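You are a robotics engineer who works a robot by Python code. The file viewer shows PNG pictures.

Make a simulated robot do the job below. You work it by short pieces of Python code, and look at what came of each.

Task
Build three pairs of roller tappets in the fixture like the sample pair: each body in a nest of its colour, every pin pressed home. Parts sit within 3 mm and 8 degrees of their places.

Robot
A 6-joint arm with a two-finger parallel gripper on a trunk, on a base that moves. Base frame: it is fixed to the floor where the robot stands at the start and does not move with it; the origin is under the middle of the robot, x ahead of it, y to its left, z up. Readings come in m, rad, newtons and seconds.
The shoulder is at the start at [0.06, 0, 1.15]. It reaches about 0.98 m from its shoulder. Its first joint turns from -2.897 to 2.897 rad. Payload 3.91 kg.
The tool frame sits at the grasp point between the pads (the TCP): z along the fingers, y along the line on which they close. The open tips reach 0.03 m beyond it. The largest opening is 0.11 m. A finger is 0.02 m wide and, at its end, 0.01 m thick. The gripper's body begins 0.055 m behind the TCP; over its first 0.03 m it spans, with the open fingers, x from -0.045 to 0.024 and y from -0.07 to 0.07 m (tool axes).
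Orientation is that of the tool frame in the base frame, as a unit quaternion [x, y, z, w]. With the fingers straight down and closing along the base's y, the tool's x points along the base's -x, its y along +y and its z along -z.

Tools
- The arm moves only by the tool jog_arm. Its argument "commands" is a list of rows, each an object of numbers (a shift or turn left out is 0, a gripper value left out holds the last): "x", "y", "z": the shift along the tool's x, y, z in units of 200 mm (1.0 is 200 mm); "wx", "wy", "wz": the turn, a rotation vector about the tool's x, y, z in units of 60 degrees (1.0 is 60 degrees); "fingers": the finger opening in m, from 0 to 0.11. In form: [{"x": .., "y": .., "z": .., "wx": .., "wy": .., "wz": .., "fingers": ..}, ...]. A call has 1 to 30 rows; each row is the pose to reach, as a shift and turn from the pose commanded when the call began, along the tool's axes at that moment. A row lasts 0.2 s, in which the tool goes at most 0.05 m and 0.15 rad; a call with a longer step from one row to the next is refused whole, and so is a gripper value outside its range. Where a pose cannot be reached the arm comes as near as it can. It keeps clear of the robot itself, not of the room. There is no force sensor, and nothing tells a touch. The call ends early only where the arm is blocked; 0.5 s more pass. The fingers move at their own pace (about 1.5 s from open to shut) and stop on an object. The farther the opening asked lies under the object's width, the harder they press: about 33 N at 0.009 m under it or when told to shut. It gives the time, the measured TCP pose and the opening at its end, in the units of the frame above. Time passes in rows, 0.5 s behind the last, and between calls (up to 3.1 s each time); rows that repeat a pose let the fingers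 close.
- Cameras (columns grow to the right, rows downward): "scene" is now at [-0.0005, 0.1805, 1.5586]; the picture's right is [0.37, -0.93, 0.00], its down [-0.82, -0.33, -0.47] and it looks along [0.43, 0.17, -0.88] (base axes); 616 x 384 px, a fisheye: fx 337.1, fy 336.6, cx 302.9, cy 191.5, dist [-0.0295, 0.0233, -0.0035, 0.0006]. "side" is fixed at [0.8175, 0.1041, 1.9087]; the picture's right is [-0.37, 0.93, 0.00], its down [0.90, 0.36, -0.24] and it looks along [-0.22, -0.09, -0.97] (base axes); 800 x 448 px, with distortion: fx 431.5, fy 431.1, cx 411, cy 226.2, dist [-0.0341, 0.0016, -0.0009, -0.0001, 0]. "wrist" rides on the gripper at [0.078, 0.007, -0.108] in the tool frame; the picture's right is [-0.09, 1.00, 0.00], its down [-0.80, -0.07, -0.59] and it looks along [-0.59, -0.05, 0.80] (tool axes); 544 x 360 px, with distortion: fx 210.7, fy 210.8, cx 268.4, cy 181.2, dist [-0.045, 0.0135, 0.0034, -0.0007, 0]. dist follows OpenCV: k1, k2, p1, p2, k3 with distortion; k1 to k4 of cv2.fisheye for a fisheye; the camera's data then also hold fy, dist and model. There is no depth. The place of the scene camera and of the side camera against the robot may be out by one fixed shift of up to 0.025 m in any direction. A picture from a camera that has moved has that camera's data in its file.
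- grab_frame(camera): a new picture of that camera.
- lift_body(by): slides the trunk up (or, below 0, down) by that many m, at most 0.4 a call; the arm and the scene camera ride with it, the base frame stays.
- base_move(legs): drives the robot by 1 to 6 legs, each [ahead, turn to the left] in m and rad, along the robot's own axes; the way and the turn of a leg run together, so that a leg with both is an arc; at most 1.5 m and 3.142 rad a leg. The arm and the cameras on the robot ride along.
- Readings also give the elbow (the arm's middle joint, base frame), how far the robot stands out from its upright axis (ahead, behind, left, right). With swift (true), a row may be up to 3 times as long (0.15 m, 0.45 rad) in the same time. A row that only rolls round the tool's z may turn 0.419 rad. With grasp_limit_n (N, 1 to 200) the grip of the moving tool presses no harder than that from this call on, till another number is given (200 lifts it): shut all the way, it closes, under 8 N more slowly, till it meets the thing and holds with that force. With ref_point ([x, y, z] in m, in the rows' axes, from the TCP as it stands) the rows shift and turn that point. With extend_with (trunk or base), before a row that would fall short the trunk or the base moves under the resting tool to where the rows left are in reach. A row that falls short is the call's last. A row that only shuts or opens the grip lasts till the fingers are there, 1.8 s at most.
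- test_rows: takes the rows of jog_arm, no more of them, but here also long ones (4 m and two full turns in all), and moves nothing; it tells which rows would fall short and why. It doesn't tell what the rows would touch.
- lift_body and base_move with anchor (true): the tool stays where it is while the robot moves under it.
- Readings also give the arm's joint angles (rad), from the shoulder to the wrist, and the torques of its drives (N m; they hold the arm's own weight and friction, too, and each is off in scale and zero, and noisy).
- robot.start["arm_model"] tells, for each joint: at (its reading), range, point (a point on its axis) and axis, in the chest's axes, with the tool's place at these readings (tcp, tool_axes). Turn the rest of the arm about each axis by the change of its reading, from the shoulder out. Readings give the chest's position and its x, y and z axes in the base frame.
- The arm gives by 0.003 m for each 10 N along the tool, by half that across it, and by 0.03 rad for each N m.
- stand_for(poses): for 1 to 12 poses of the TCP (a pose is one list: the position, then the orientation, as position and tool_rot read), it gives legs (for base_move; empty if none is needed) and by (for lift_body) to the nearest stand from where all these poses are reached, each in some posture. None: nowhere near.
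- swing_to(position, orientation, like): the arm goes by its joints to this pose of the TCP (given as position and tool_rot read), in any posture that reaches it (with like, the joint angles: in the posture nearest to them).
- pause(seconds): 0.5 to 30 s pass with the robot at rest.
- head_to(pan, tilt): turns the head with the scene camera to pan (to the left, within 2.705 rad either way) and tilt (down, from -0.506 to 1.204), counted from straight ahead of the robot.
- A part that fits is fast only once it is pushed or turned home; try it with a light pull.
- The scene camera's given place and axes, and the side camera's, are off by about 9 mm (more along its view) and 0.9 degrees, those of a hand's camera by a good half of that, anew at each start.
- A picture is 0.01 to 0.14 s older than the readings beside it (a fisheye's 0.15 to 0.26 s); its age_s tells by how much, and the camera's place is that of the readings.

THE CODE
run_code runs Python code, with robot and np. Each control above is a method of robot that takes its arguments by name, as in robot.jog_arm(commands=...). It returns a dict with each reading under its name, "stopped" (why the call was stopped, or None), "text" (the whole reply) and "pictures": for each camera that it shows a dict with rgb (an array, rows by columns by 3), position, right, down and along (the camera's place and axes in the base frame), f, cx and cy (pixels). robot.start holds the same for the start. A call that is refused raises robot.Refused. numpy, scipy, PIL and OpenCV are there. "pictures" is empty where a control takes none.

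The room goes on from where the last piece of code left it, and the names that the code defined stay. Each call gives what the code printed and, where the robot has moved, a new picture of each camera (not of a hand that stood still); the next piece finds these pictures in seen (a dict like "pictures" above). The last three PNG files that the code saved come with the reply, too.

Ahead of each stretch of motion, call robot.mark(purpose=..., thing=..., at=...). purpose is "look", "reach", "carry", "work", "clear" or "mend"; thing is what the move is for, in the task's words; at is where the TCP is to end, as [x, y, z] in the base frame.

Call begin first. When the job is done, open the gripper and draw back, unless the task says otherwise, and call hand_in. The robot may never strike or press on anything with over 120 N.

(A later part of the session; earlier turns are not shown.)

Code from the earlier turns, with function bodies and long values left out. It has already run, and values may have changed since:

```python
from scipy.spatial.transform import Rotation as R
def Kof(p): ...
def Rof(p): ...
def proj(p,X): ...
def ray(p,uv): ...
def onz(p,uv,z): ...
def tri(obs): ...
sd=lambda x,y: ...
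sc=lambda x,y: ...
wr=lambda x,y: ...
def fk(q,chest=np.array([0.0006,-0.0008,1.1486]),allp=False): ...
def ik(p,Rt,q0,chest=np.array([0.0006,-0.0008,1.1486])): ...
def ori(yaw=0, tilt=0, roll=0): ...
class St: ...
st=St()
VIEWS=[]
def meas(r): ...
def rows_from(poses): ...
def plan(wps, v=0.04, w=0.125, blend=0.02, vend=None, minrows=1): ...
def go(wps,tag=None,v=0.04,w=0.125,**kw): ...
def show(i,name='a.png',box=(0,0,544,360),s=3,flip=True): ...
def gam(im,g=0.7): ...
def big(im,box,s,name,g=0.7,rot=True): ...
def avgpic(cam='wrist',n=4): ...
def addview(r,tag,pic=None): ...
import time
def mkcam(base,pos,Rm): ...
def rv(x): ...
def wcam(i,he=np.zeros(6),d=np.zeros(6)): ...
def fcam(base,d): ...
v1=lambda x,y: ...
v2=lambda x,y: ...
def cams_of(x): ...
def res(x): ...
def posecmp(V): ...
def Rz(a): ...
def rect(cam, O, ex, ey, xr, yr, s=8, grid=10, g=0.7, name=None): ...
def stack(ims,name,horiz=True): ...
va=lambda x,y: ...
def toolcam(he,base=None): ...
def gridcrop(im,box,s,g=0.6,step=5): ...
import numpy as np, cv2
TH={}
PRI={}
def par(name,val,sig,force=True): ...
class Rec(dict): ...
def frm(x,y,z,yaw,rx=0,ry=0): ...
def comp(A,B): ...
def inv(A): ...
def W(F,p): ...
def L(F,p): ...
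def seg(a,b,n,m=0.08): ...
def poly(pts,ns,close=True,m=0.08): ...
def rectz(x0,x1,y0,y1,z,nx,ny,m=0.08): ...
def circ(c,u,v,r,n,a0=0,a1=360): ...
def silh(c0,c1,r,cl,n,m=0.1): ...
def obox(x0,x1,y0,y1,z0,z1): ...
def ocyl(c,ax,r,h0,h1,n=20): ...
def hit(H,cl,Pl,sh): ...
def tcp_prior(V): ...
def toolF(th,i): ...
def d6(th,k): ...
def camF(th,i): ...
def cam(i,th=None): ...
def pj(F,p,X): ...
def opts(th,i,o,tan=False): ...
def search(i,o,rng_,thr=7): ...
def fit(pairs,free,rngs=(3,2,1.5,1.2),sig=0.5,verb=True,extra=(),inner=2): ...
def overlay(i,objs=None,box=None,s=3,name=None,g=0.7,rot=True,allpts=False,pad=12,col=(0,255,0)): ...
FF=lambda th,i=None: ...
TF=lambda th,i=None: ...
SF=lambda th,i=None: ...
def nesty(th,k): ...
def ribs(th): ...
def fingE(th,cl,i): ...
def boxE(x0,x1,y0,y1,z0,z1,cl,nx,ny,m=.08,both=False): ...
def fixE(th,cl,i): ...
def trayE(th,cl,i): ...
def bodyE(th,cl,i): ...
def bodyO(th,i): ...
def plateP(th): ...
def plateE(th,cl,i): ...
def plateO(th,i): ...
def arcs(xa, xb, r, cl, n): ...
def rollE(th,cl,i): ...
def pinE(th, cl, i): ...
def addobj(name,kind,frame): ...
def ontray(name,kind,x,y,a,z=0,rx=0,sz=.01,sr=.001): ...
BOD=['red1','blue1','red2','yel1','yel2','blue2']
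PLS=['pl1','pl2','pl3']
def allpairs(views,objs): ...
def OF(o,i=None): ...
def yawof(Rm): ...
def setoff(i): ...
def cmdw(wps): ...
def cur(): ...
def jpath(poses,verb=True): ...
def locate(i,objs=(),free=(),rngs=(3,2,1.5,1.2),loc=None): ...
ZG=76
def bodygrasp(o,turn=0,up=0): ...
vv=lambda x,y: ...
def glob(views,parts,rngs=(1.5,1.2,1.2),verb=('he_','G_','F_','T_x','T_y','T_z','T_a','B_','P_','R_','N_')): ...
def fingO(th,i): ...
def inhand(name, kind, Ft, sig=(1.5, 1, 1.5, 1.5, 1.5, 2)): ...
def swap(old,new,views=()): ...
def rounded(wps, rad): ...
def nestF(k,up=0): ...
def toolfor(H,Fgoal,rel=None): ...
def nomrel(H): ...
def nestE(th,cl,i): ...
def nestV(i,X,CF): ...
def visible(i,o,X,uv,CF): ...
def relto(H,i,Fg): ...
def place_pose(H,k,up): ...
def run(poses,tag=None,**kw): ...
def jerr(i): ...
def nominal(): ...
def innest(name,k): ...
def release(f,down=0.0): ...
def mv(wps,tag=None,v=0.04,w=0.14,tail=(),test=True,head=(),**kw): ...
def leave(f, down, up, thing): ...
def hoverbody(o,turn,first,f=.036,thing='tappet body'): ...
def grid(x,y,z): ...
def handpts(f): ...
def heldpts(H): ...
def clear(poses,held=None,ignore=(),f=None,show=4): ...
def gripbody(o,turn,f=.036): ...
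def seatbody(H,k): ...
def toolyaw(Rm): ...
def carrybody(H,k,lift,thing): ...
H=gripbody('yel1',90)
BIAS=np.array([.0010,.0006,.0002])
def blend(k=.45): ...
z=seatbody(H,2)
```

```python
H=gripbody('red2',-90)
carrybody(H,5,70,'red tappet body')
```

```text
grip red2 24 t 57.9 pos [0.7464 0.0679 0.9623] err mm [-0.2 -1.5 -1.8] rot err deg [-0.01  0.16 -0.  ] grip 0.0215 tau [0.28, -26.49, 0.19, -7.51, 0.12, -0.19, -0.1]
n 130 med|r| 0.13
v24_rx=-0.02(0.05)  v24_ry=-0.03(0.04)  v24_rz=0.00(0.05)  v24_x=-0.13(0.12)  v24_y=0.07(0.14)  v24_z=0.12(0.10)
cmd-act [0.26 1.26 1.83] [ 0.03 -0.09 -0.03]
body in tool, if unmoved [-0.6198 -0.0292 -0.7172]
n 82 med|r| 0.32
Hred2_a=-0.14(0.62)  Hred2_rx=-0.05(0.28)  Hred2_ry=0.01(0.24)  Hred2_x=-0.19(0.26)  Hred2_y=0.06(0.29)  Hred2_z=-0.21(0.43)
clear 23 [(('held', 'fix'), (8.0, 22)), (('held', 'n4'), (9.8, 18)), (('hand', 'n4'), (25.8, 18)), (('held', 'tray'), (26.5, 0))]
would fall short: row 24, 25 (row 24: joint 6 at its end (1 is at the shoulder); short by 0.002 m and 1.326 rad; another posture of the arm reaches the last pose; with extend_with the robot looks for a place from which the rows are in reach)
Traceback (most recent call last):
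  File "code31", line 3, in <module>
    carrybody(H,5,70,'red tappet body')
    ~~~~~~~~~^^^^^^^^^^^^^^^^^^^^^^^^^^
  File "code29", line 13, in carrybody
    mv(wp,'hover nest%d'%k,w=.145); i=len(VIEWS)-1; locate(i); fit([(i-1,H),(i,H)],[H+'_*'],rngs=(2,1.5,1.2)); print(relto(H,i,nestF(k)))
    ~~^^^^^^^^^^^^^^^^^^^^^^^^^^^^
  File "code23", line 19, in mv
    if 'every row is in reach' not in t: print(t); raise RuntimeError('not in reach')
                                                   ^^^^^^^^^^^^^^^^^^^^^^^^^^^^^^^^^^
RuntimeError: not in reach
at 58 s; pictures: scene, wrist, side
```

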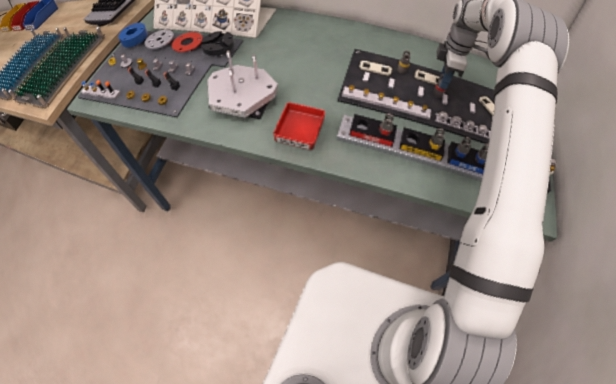

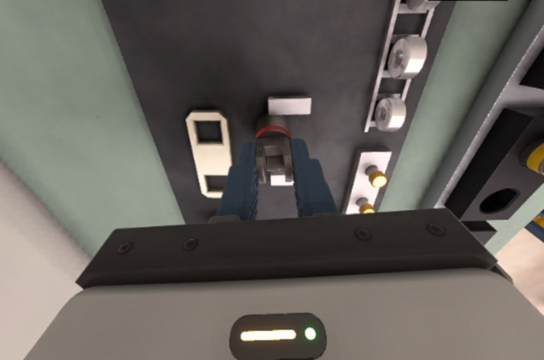

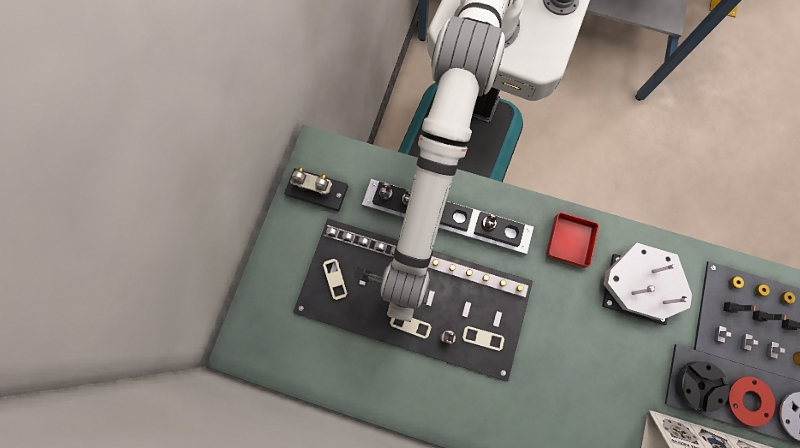

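```python
def rows_from(poses):
    rows=[]; pw=np.zeros(3)
    for p,Rm,f in poses:
        d=st.R.T@(p-st.p)/0.2
        w=R.from_matrix(st.R.T@Rm).as_rotvec(); n=np.linalg.norm(w)
        if n>1e-6:
            w2=w-w/n*2*np.pi
            if np.linalg.norm(w2-pw)<np.linalg.norm(w-pw): w=w2
        pw=w; w=w/np.radians(60)
        rows.append(dict(x=float(d[0]),y=float(d[1]),z=float(d[2]),wx=float(w[0]),wy=float(w[1]),wz=float(w[2]),fingers=float(f)))
    return rows
setoff(24)
carrybody(H,5,70,'red tappet body')
```

```text
clear 23 [(('held', 'fix'), (8.0, 22)), (('held', 'n4'), (9.8, 18)), (('hand', 'n4'), (25.8, 18)), (('held', 'tray'), (26.5, 0))]
hover nest5 25 t 63.3 pos [0.5184 0.2395 1.0049] err mm [0.8 1.3 0.1] rot err deg [ 0.03 -0.07  0.21] grip 0.0215 tau [0.98, -19.99, 0.12, -6.97, 0.09, -0.3, -0.12]
n 194 med|r| 0.14
v25_rx=0.01(0.05)  v25_ry=0.02(0.04)  v25_rz=0.01(0.03)  v25_x=-0.46(0.11)  v25_y=-0.18(0.14)  v25_z=0.15(0.20)
cmd-act [ 0.47 -0.61  0.11] [ 0.01  0.05 -0.22]
n 191 med|r| 0.29
Hred2_a=-0.24(0.39)  Hred2_rx=-0.15(0.26)  Hred2_ry=-0.11(0.12)  Hred2_x=0.04(0.12)  Hred2_y=0.01(0.23)  Hred2_z=-0.28(0.38)
(array([ 0.93,  1.09, 31.78]), array([-0.11, -0.17,  0.11]))
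at 63 s; pictures: scene, wrist, side, a.png, b.png
```

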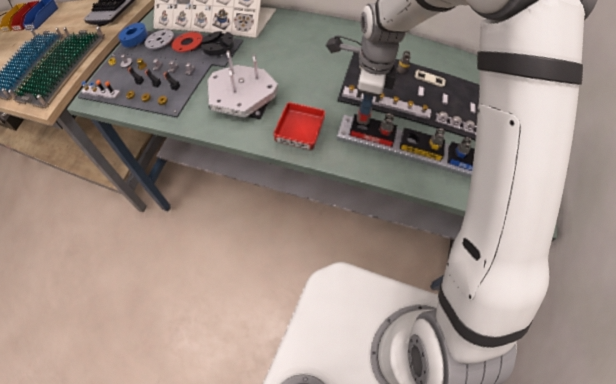

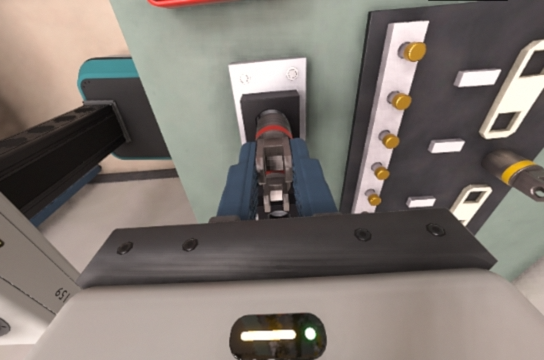

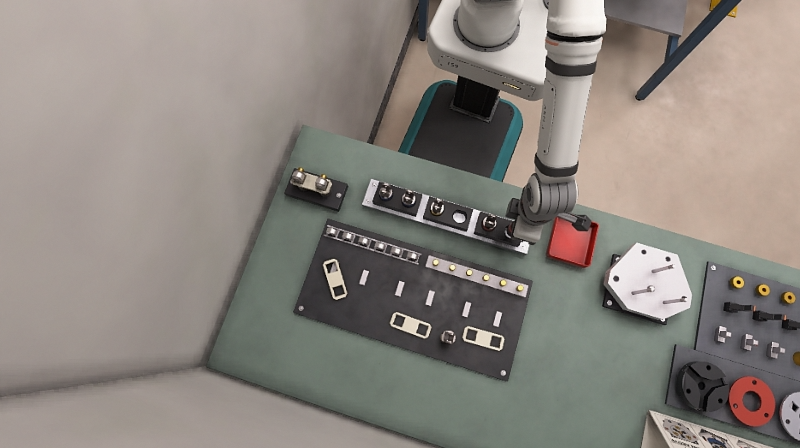

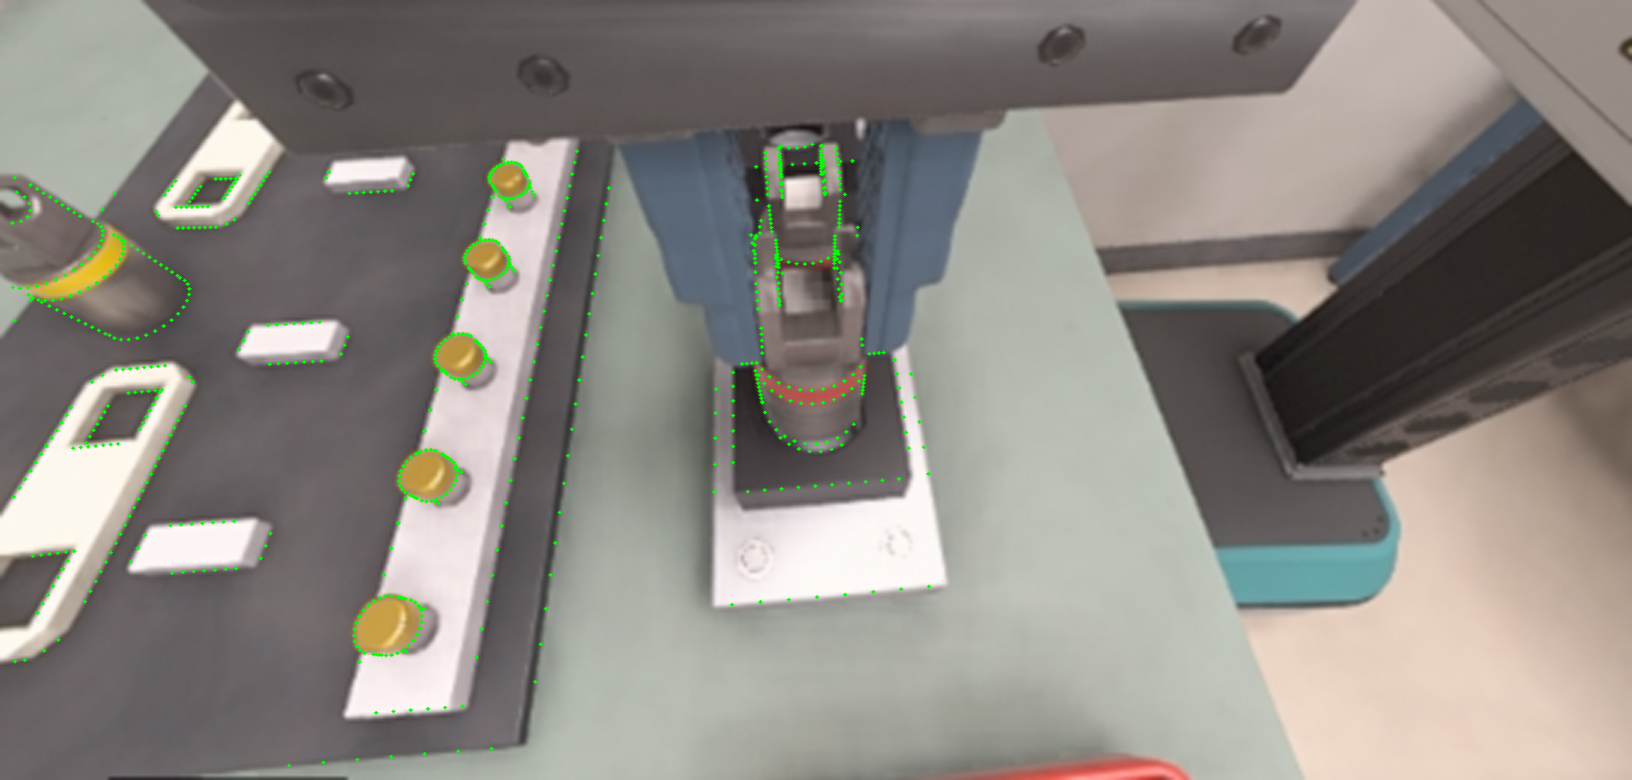

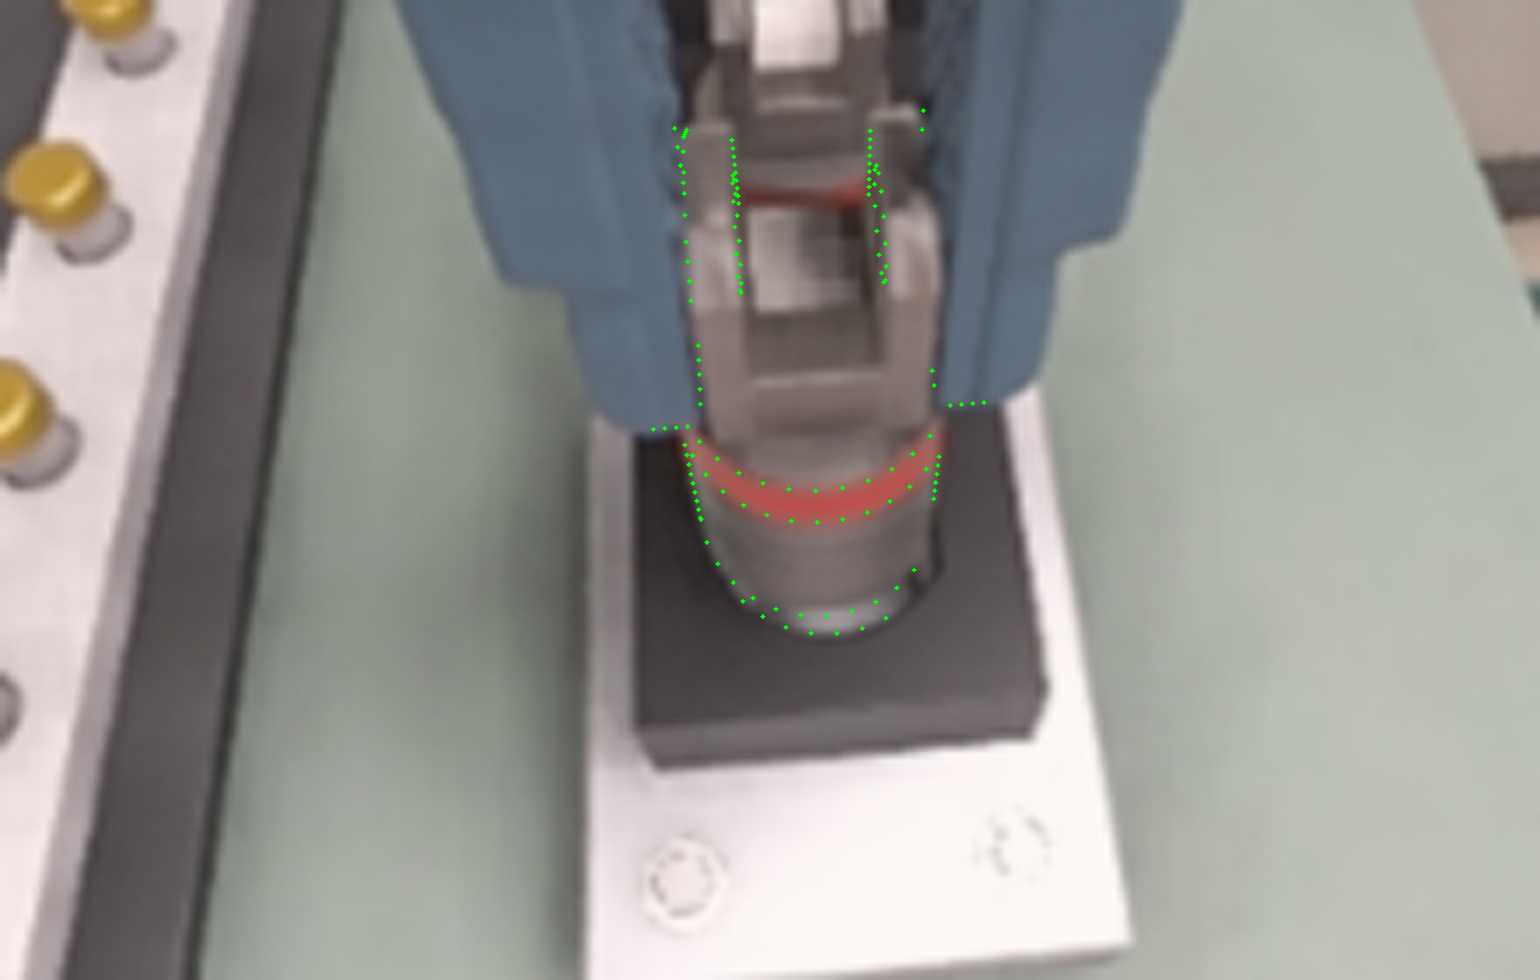

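```python
z=seatbody(H,5)
if z<1.8:
    first=leave(.036,0,.058,'red tappet body')
    hoverbody('yel2',90,first,thing='yellow tappet body')
```

```text
seat nest5 26 t 65.1 pos [0.5158 0.2383 0.9734] err mm [-1.5  0.7  0.6] rot err deg [ 0.1  -0.05  0.12] grip 0.0215 tau [0.15, -19.31, -0.15, -5.15, 0.12, 0.22, -0.05]
n 156 med|r| 0.13
v26_rx=0.00(0.05)  v26_ry=-0.02(0.04)  v26_rz=0.07(0.03)  v26_x=-0.04(0.09)  v26_y=0.13(0.13)  v26_z=0.31(0.20)
cmd-act [ 1.41 -0.05 -0.9 ] [-0.06  0.12 -0.25]
by grip (array([-0.5 ,  0.24,  0.76]), array([ 0.06, -0.1 ,  0.15]))
n 87 med|r| 0.26
n5_a=0.10(0.48)  n5_rx=0.10(0.43)  n5_ry=-0.33(0.26)  n5_x=-0.25(0.28)  n5_y=0.04(0.36)  n5_z=0.04(0.70)
None None t 65.7 pos [0.5145 0.2389 0.9743] err mm [-2.8  1.3  1.5] rot err deg [ 0.1  -0.05  0.12] grip 0.0366 tau [1.16, -18.64, -0.08, -6.02, 0.17, -0.11, -0.08]
hover yel2 27 t 68.3 pos [0.7953 0.1913 1.004 ] err mm [-1.3  2.4  0.8] rot err deg [-0.09  0.24 -0.08] grip 0.0366 tau [0.36, -28.19, 0.16, -8.79, 0.0, -0.15, -0.04]
n 184 med|r| 0.17
v27_rx=0.01(0.05)  v27_ry=0.03(0.04)  v27_rz=-0.01(0.04)  v27_x=0.09(0.17)  v27_y=0.37(0.17)  v27_z=0.02(0.23)
cmd-act [ 1.45 -2.51 -1.16] [ 0.04 -0.22  0.07]
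n 129 med|r| 0.32
yel2_a=182.86(0.73)  yel2_x=141.64(0.07)  yel2_y=99.03(0.12)
moved by [-1.1 -1.   1.3]
at 68 s; pictures: scene, wrist, side, c.png, a.png, b.png
```

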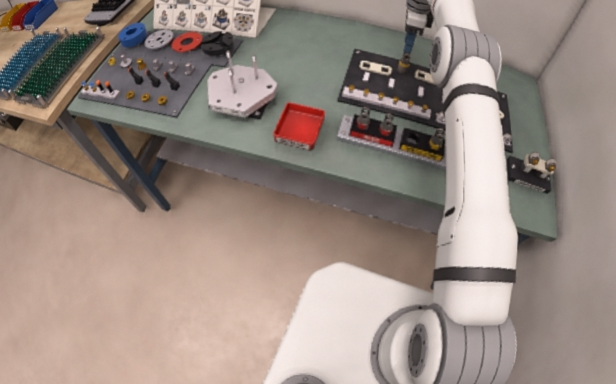

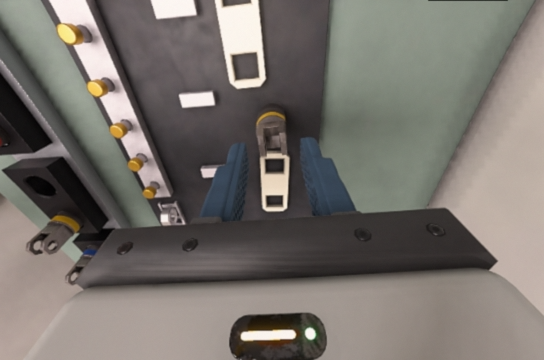

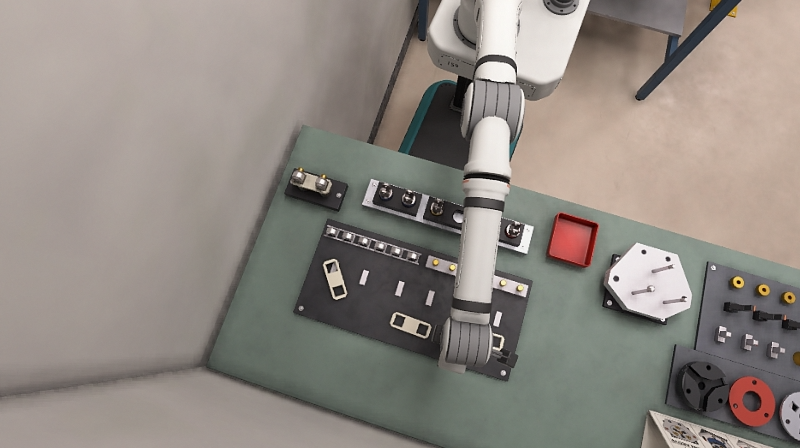

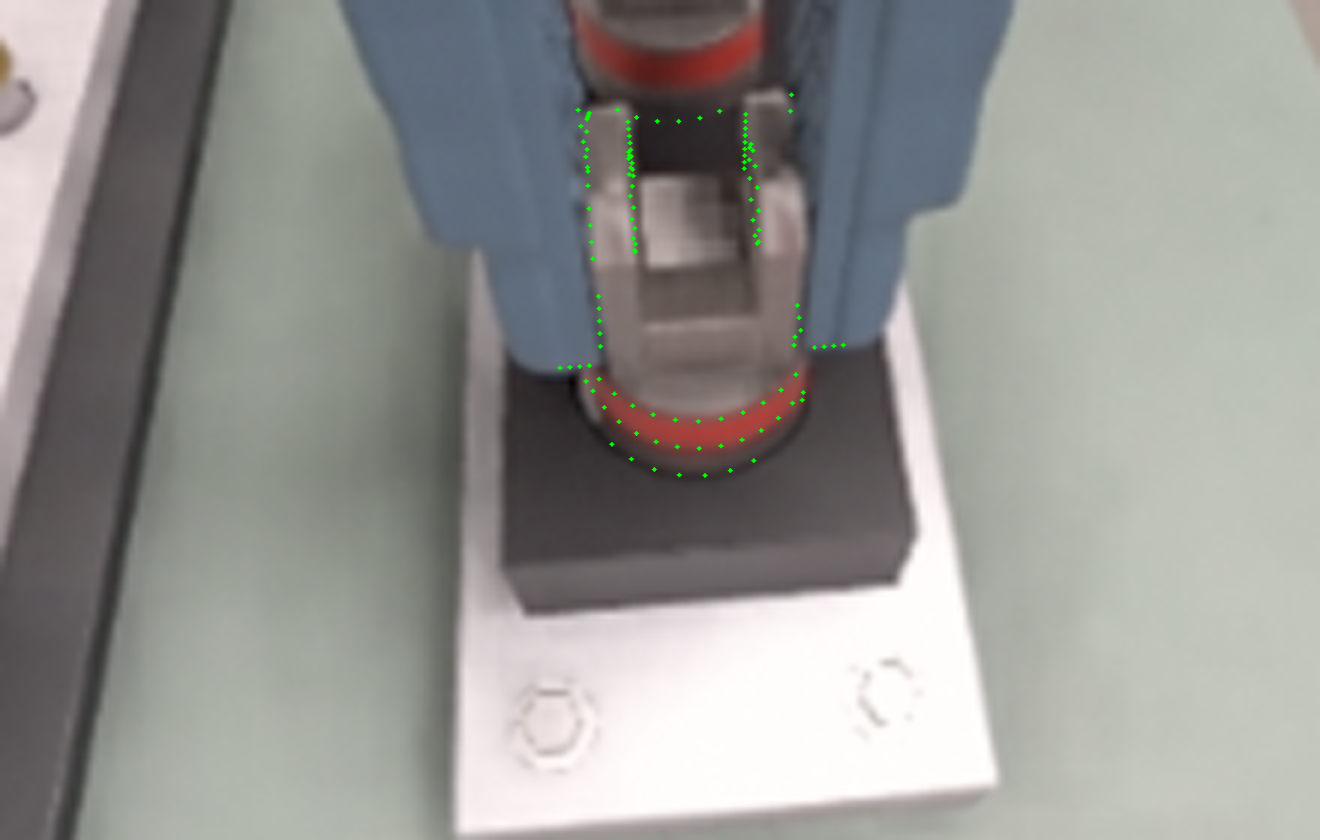

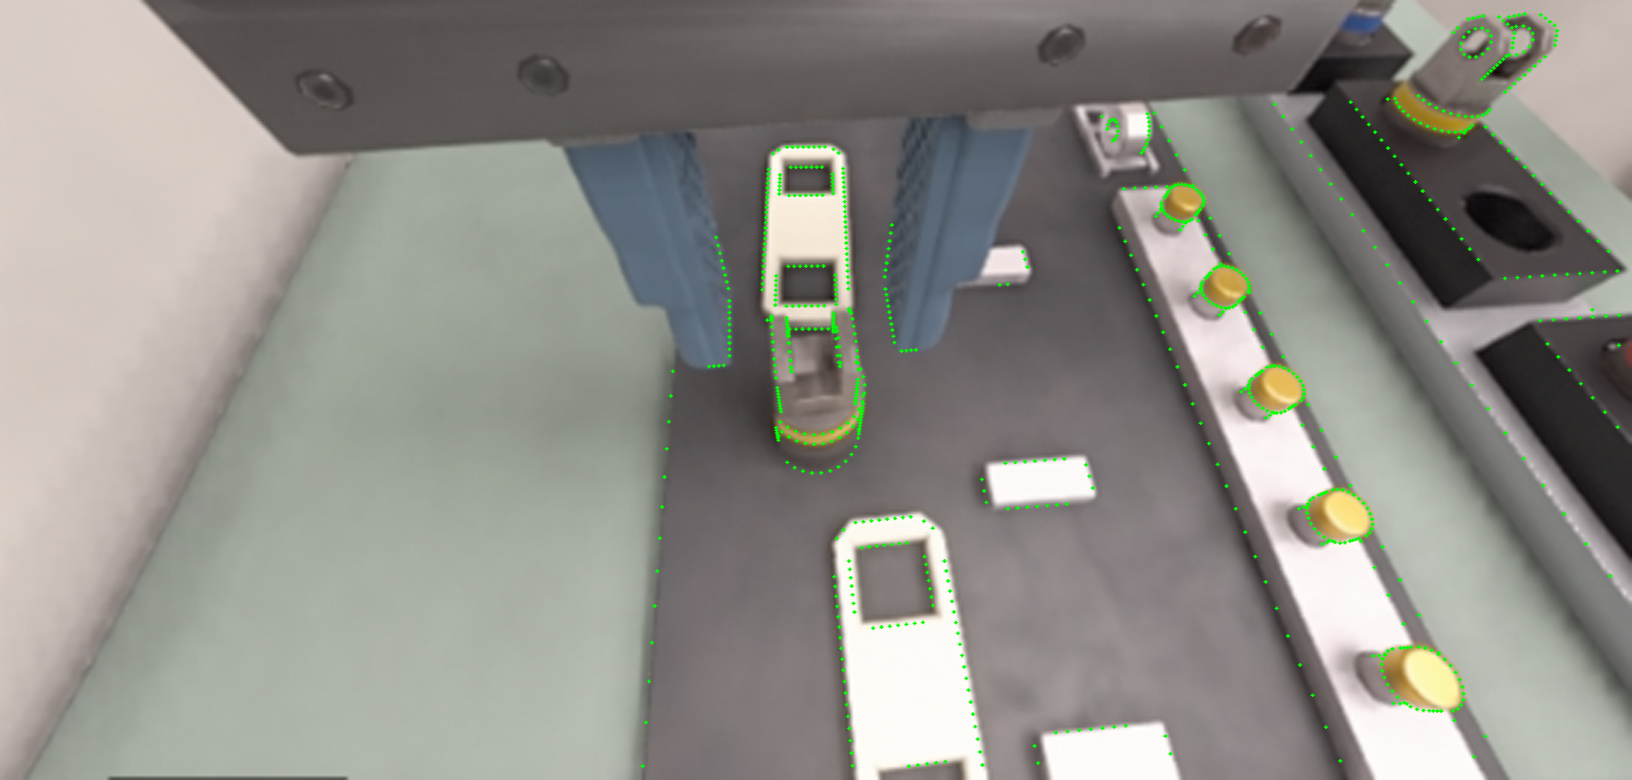

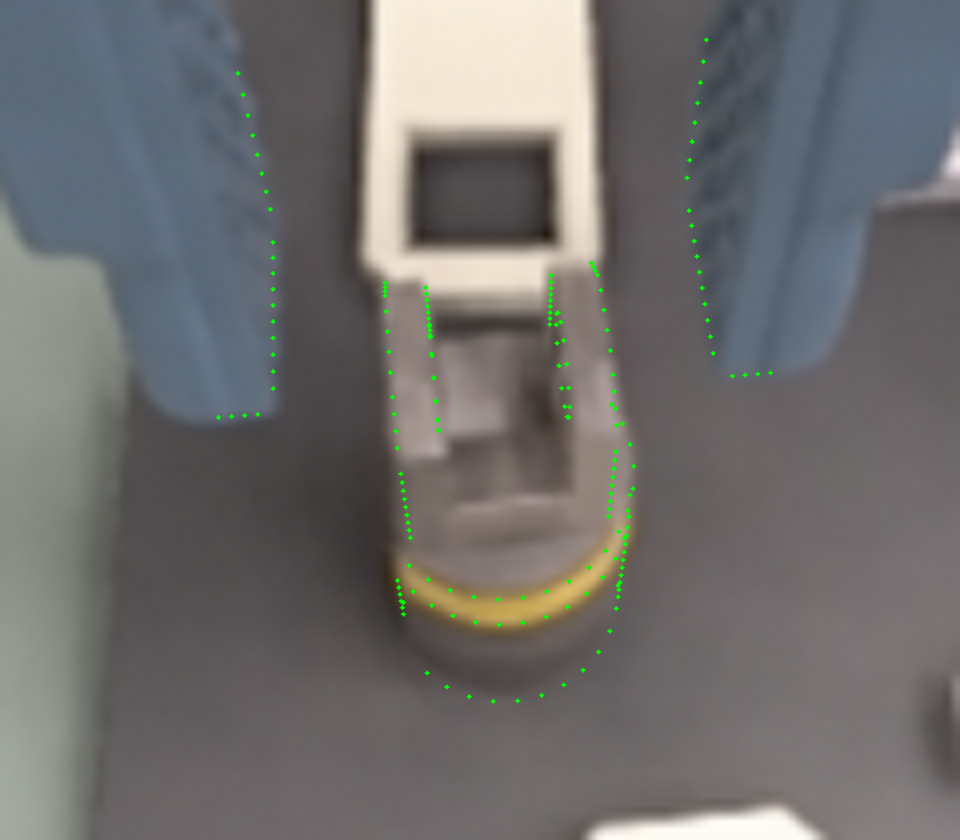

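```python
H=gripbody('yel2',90)
carrybody(H,3,70,'yellow tappet body')
```

```text
grip yel2 28 t 69.9 pos [0.7953 0.1858 0.9633] err mm [-0.5 -0.4  0.8] rot err deg [-0.1   0.24 -0.03] grip 0.0214 tau [0.18, -28.67, -0.26, -8.11, 0.06, -0.27, -0.08]
n 135 med|r| 0.30
v28_rx=0.03(0.05)  v28_ry=0.02(0.05)  v28_rz=-0.01(0.05)  v28_x=0.11(0.16)  v28_y=0.61(0.16)  v28_z=0.10(0.20)
cmd-act [ 0.59 -0.94 -1.2 ] [ 0.06 -0.26  0.09]
body in tool, if unmoved [ 0.1065 -0.629   0.7282]
n 98 med|r| 0.16
Hyel2_a=0.38(0.43)  Hyel2_rx=0.01(0.28)  Hyel2_ry=0.09(0.18)  Hyel2_x=-0.02(0.18)  Hyel2_y=-0.12(0.26)  Hyel2_z=-0.09(0.45)
clear 22 [(('held', 'fix'), (8.0, 21)), (('held', 'n2'), (25.5, 21)), (('held', 'pl2'), (25.7, 0)), (('held', 'pl3'), (25.7, 0))]
hover nest3 29 t 75.2 pos [0.5281 0.1125 1.0073] err mm [-0.3 -0.8  1.1] rot err deg [-0.08  0.   -0.09] grip 0.0214 tau [0.66, -18.81, -0.02, -6.09, 0.01, -0.26, -0.03]
n 232 med|r| 0.11
v29_rx=-0.01(0.05)  v29_ry=0.00(0.04)  v29_rz=-0.01(0.03)  v29_x=-0.17(0.08)  v29_y=-0.11(0.11)  v29_z=0.23(0.17)
cmd-act [ 0.86  1.38 -0.8 ] [ 0.06 -0.05  0.11]
n 190 med|r| 0.24
Hyel2_a=0.50(0.37)  Hyel2_rx=0.13(0.25)  Hyel2_ry=0.02(0.13)  Hyel2_x=0.01(0.13)  Hyel2_y=-0.01(0.22)  Hyel2_z=0.06(0.41)
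(array([ 0.03, -0.76, 32.91]), array([ 0.07, -0.01,  0.01]))
at 75 s; pictures: scene, wrist, side, a.png, b.png
```

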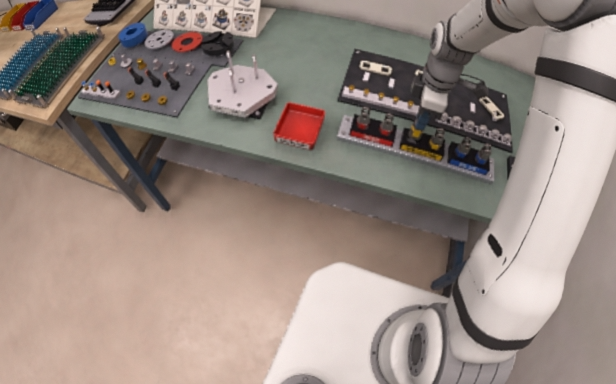

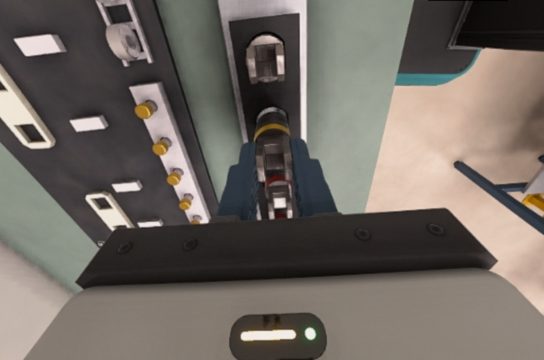

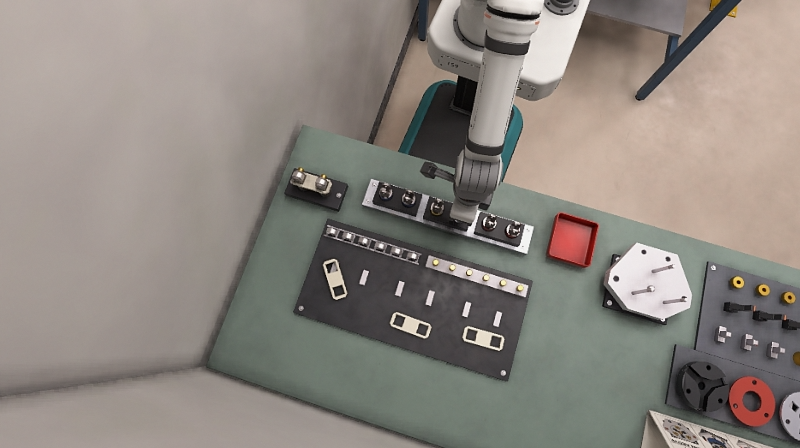

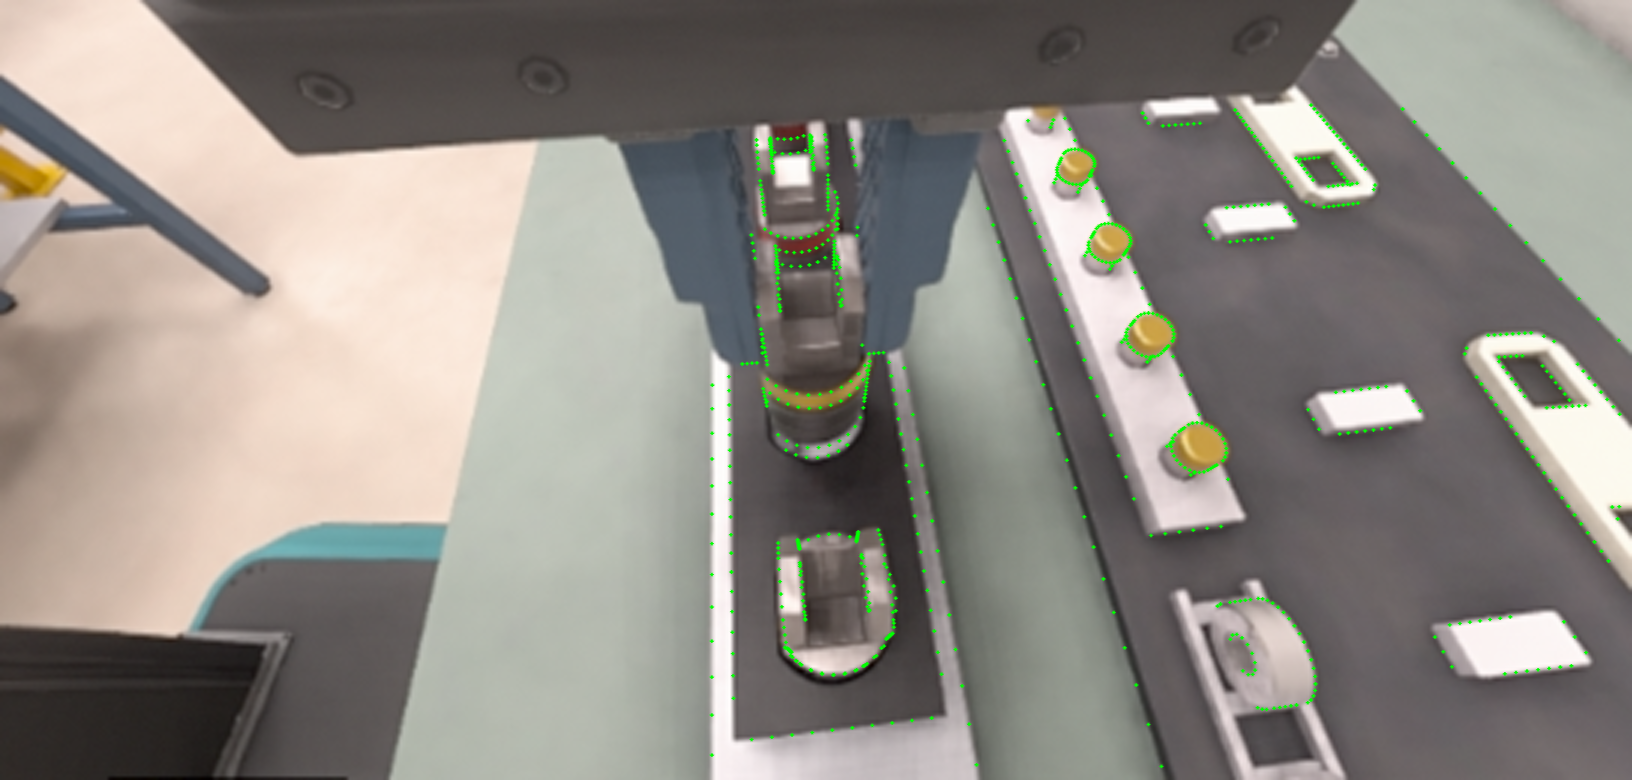

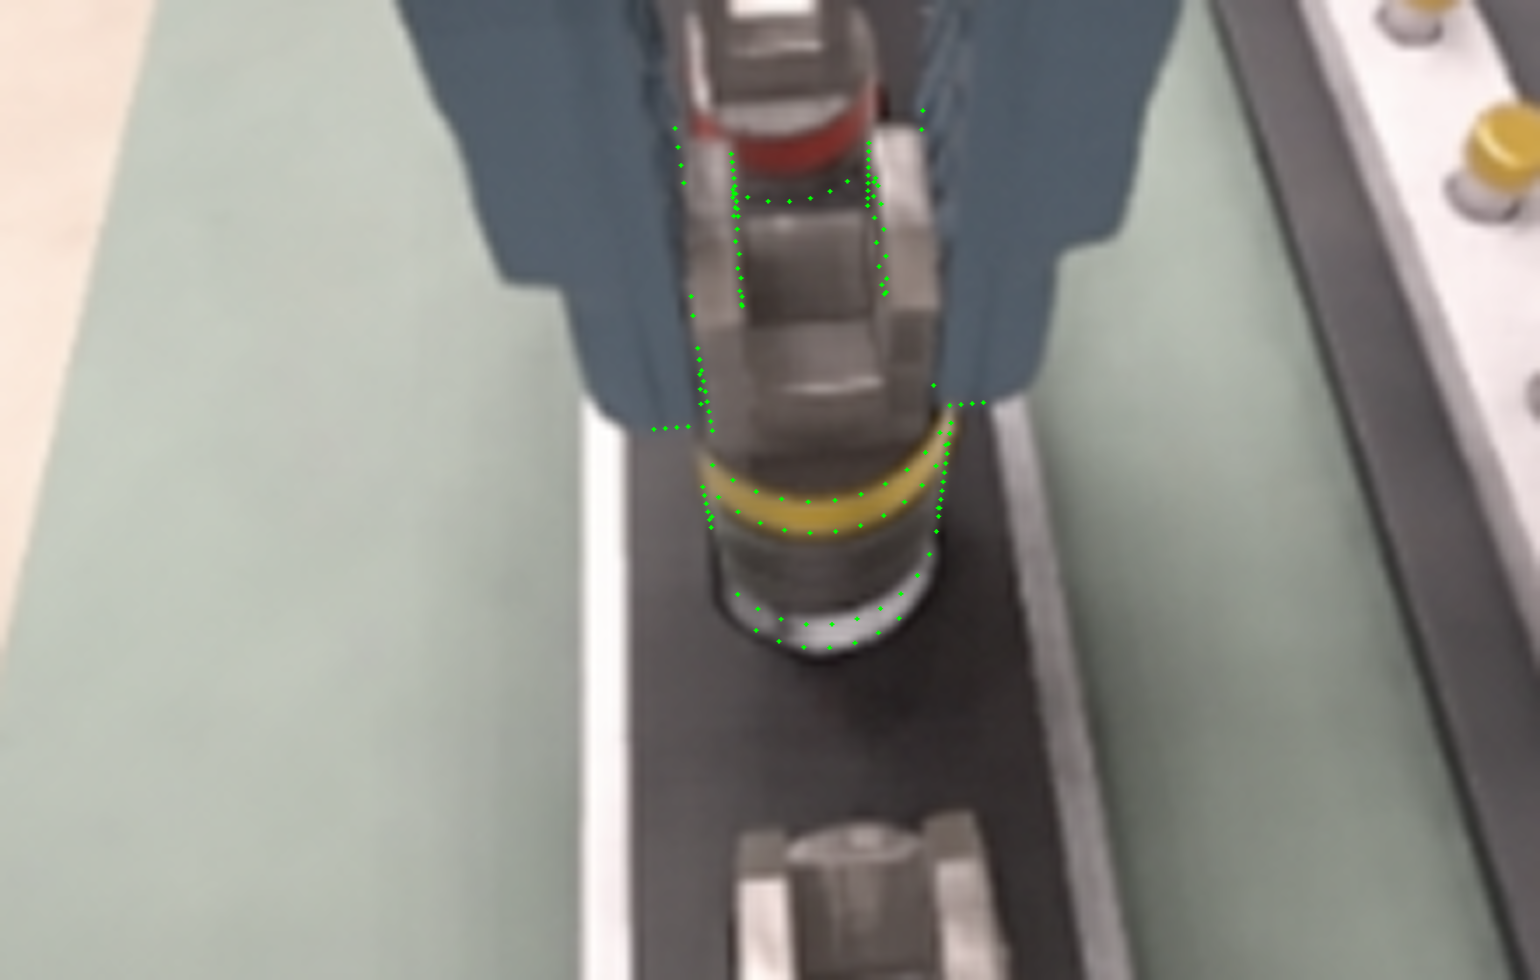

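```python
z=seatbody(H,3)
NB=['n%d'%k for k in range(6)]
PARTS=BOD+PLS+['red1old']+NB+['H'+b for b in BOD]
# the in-nest fit while still gripped is the hand's pose, not the rest pose
for v,(n,h) in {14:('n1','Hblue2'),18:('n0','Hblue1'),22:('n2','Hyel1'),26:('n5','Hred2'),30:('n3','Hyel2')}.items():
    VIEWS[v]['objs']=[h if o==n else o for o in VIEWS[v]['objs']]
t0=time.time(); glob(list(range(len(VIEWS))),PARTS,rngs=(1.5,1.2),verb=('he_','G_','F_','T_','B_','P_','R_','N_','n','pl')); print(time.time()-t0)
```

```text
seat nest3 30 t 76.9 pos [0.5282 0.1134 0.9731] err mm [-0.2 -0.3 -0.4] rot err deg [ 0.02  0.13 -0.18] grip 0.0214 tau [-0.13, -18.72, 0.12, -5.85, 0.04, -0.01, -0.07]
n 193 med|r| 0.15
v30_rx=-0.01(0.05)  v30_ry=0.01(0.04)  v30_rz=-0.01(0.03)  v30_x=-0.98(0.07)  v30_y=-0.24(0.09)  v30_z=0.12(0.15)
cmd-act [ 1.46  1.13 -0.43] [-0.03 -0.1   0.16]
by grip (array([-0.64, -0.04, -0.12]), array([ 0.06,  0.07, -0.11]))
n 85 med|r| 0.25
n3_a=-1.08(0.56)  n3_rx=0.12(0.41)  n3_ry=-0.29(0.25)  n3_x=-0.10(0.27)  n3_y=-0.00(0.33)  n3_z=-0.02(0.60)
n 26143 med|r| 0.18
B_b0=29.89(0.07)  B_b1=38.45(0.08)  B_fl=12.82(0.05)  B_hr=5.31(0.03)  B_hs=40.43(0.09)  B_nx=10.74(0.02)  B_ny=9.87(0.02)  B_r=15.20(0.02)  B_sl=6.67(0.02)  B_t0=12.59(0.17)  B_tw=7.87(0.06)  B_ty=4.88(0.09)  B_zc=66.80(0.12)  B_zf=51.01(3.00)  B_zp=63.54(0.08)  B_zt=72.43(0.08)  F_a=5.02(0.03)  F_bl=53.86(0.03)  F_bp=125.05(0.06)  F_bw=25.97(0.02)  F_c=1.13(0.12)  F_fb=13.08(0.08)  F_h=23.95(0.06)  F_np=28.00(0.02)  F_nx=0.19(0.05)  F_pl=204.85(0.10)  F_pw=34.72(0.03)  F_rb=15.65(0.06)  F_x=529.86(0.09)  F_y=84.63(0.09)  F_z=897.11(0.27)  F_zb=2.07(0.12)  G_gap=0.80(0.04)  G_tip=30.00(0.28)  G_w=9.79(0.07)  N_h=7.40(0.06)  N_l=23.74(0.14)  N_r=6.77(0.02)  N_s=5.76(0.04)  P_c=5.87(0.08)  P_hx=12.08(0.04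)  P_hy=11.43(0.04)  P_l=45.98(0.05)  P_t=6.74(0.07)  P_w=16.98(0.03)  R_b=5.05(0.04)  R_r=12.91(0.02)  R_w=5.32(0.02)  T_a=4.99(0.03)  T_h=7.50(0.12)  T_l=254.55(0.12)  T_ny=25.21(0.07)  T_nz=21.65(0.06)  T_op=40.02(0.02)  T_ox=-10.97(0.04)  T_oy=-29.92(0.07)  T_oz=12.84(0.06)  T_ph=11.11(0.11)  T_pw=13.92(0.05)  T_px=-11.00(0.01)  T_py0=5.25(0.15)  T_py1=245.22(0.16)  T_rc=160.12(0.08)  T_rh=7.79(0.09)  T_rl=16.87(0.05)  T_rp=36.55(0.03)  T_rw=6.35(0.03)  T_rx=69.10(0.06)  T_ry=0.21(0.06)  T_x=662.25(0.09)  T_x0=-40.66(0.05)  T_x1=193.44(0.11)  T_y=76.01(0.10)  T_z=887.49(0.27)  he_rx=-0.02(0.01)  he_ry=-0.00(0.02)  he_rz=0.06(0.03)  he_x=-5.42(0.08)  he_y=-3.19(0.06)  he_z=5.20(0.27)  n0_a=0.38(1.60)  n0_rx=-0.10(0.37)  n0_ry=-0.10(0.45)  n0_x=-0.06(0.52)  n0_y=0.15(0.33)  n0_z=0.14(0.47)  n1_a=0.09(0.16)  n1_rx=0.02(0.13)  n1_ry=0.01(0.14)  n1_x=-0.42(0.16)  n1_y=0.13(0.12)  n1_z=0.74(0.11)  n2_a=-0.13(0.30)  n2_rx=0.05(0.16)  n2_ry=-0.23(0.12)  n2_x=0.37(0.14)  n2_y=0.43(0.13)  n2_z=0.40(0.11)  n4_a=0.46(0.29)  n4_rx=-0.22(0.30)  n4_ry=-0.31(0.16)  n4_x=-0.10(0.16)  n4_y=0.04(0.24)  n4_z=0.93(0.15)  n5_a=-0.00(2.00)  n5_rx=-0.07(0.49)  n5_ry=0.03(0.50)  n5_x=0.06(0.59)  n5_y=0.13(0.56)  n5_z=0.36(0.80)  pl1_a=-54.92(0.12)  pl1_rx=-8.55(0.19)  pl1_ry=-0.51(0.32)  pl1_x=92.38(0.11)  pl1_y=-185.66(0.11)  pl1_z=7.05(0.16)  pl2_a=-2.68(0.06)  pl2_rx=0.00(0.00)  pl2_ry=-0.00(0.00)  pl2_x=140.56(0.08)  pl2_y=12.36(0.08)  pl2_z=0.00(0.01)  pl3_a=1.59(0.08)  pl3_rx=-0.00(0.00)  pl3_ry=-0.00(0.00)  pl3_x=119.86(0.07)  pl3_y=177.49(0.11)  pl3_z=0.00(0.01)
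59.85740399360657
at 77 s; pictures: scene, wrist, side, c.png
```

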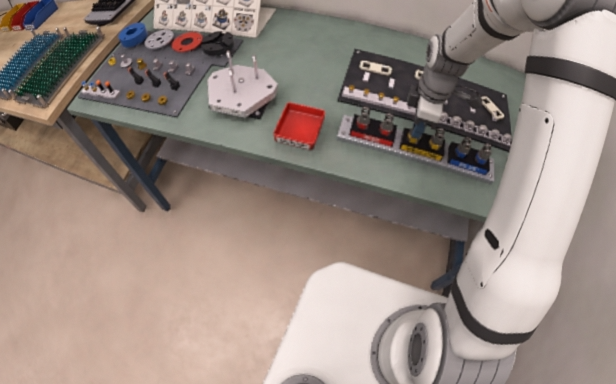

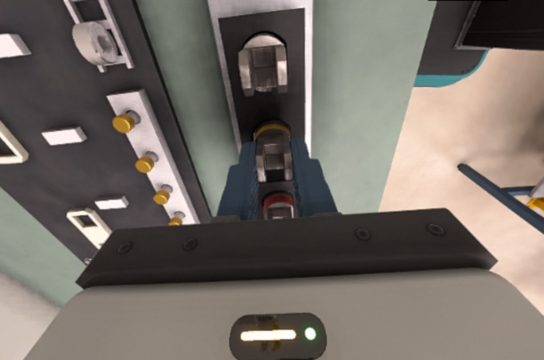

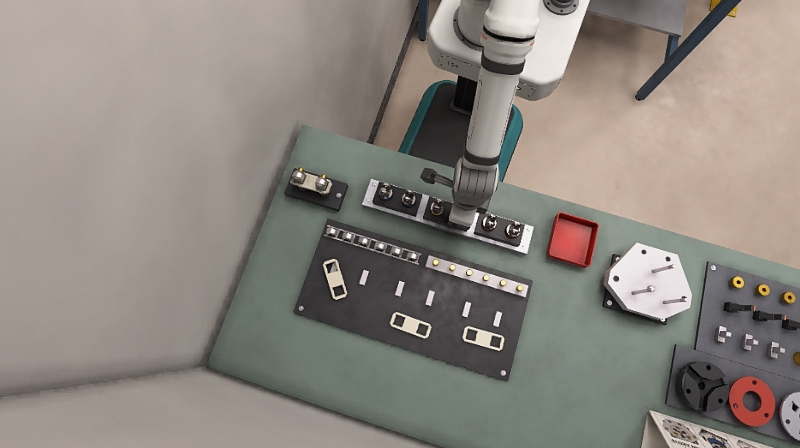

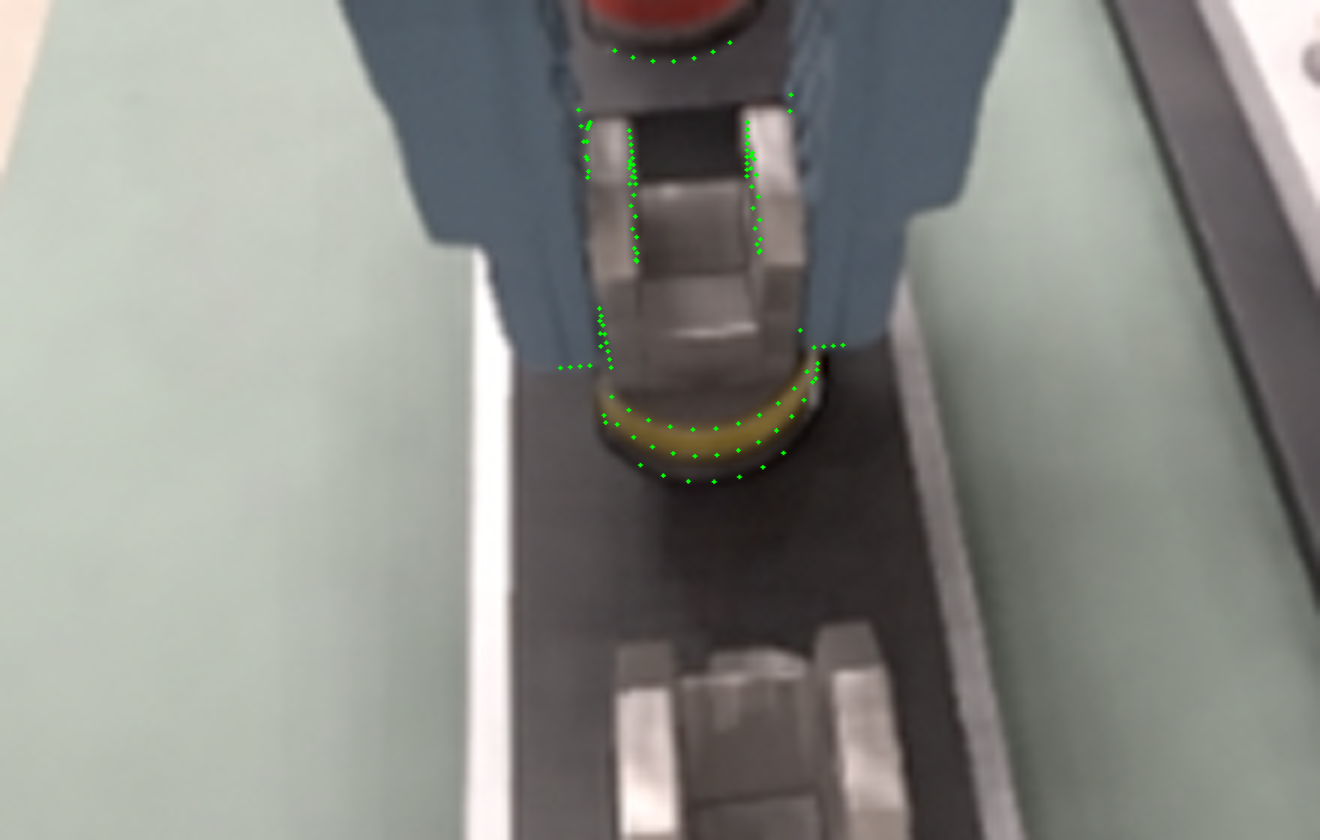

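```python
ZP=31.5
def plategrasp(o,up=0):
    F=OF(o); Rm,p=comp(F,(ori(90),np.array([0,0,(ZP+up)/1e3]))); return p,Rm
def hoverplate(o,first,f=.052):
    p,Rm=plategrasp(o,18); nominal()
    wp=rounded([first,(plategrasp(o,45)[0],Rm,f),(p,Rm,f,.025)],[.016,.02])
    c=clear(plan(cmdw(wp),.04,.14)[1:])
    robot.mark(purpose='reach',thing='guide plate',at=plategrasp(o)[0].tolist())
    mv(wp,'hover '+o); i=len(VIEWS)-1; locate(i)
    old=[TH[o+k] for k in('_x','_y','_a')]
    for k,v in zip(('_x','_y','_a'),old): PRI[o+k]=(v,3)
    fit([(i,o)],[o+'_x',o+'_y',o+'_a'],rngs=(3,2,1.5,1.2)); print('moved by',np.round(np.array([TH[o+k] for k in('_x','_y','_a')])-old,1))
    overlay(i,name='a.png'); overlay(i,[o,'fing'],box=(205,60,345,200),s=8,name='b.png')
setoff(30)
first=leave(.036,0,.06,'yellow tappet body')
hoverplate('pl2',first)
```

```text
None None t 77.4 pos [0.5284 0.1135 0.9728] err mm [-0.  -0.2 -0.7] rot err deg [ 0.02  0.13 -0.18] grip 0.0353 tau [0.63, -17.77, 0.05, -5.26, -0.02, -0.1, -0.09]
clear 10 [(('hand', 'n3'), (7.7, 0)), (('hand', 'pl2'), (12.8, 9)), (('hand', 'tray'), (17.6, 9)), (('hand', 'trayfloor'), (19.5, 9))]
hover pl2 31 t 80.0 pos [0.7985 0.0996 0.9356] err mm [-3.7 -1.5 -1.6] rot err deg [ 0.08  0.08 -0.05] grip 0.0515 tau [0.56, -28.69, -0.02, -7.71, 0.0, -0.22, -0.09]
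n 66 med|r| 0.21
v31_rx=-0.00(0.06)  v31_ry=0.03(0.05)  v31_rz=0.01(0.05)  v31_x=0.09(0.15)  v31_y=-0.17(0.13)  v31_z=0.37(0.19)
cmd-act [3.4  2.08 1.38] [-0.08 -0.11  0.04]
n 119 med|r| 0.24
pl2_a=-2.73(0.15)  pl2_x=140.38(0.06)  pl2_y=12.42(0.10)
moved by [-0.2  0.1 -0.1]
at 80 s; pictures: scene, wrist, side, a.png, b.png
```

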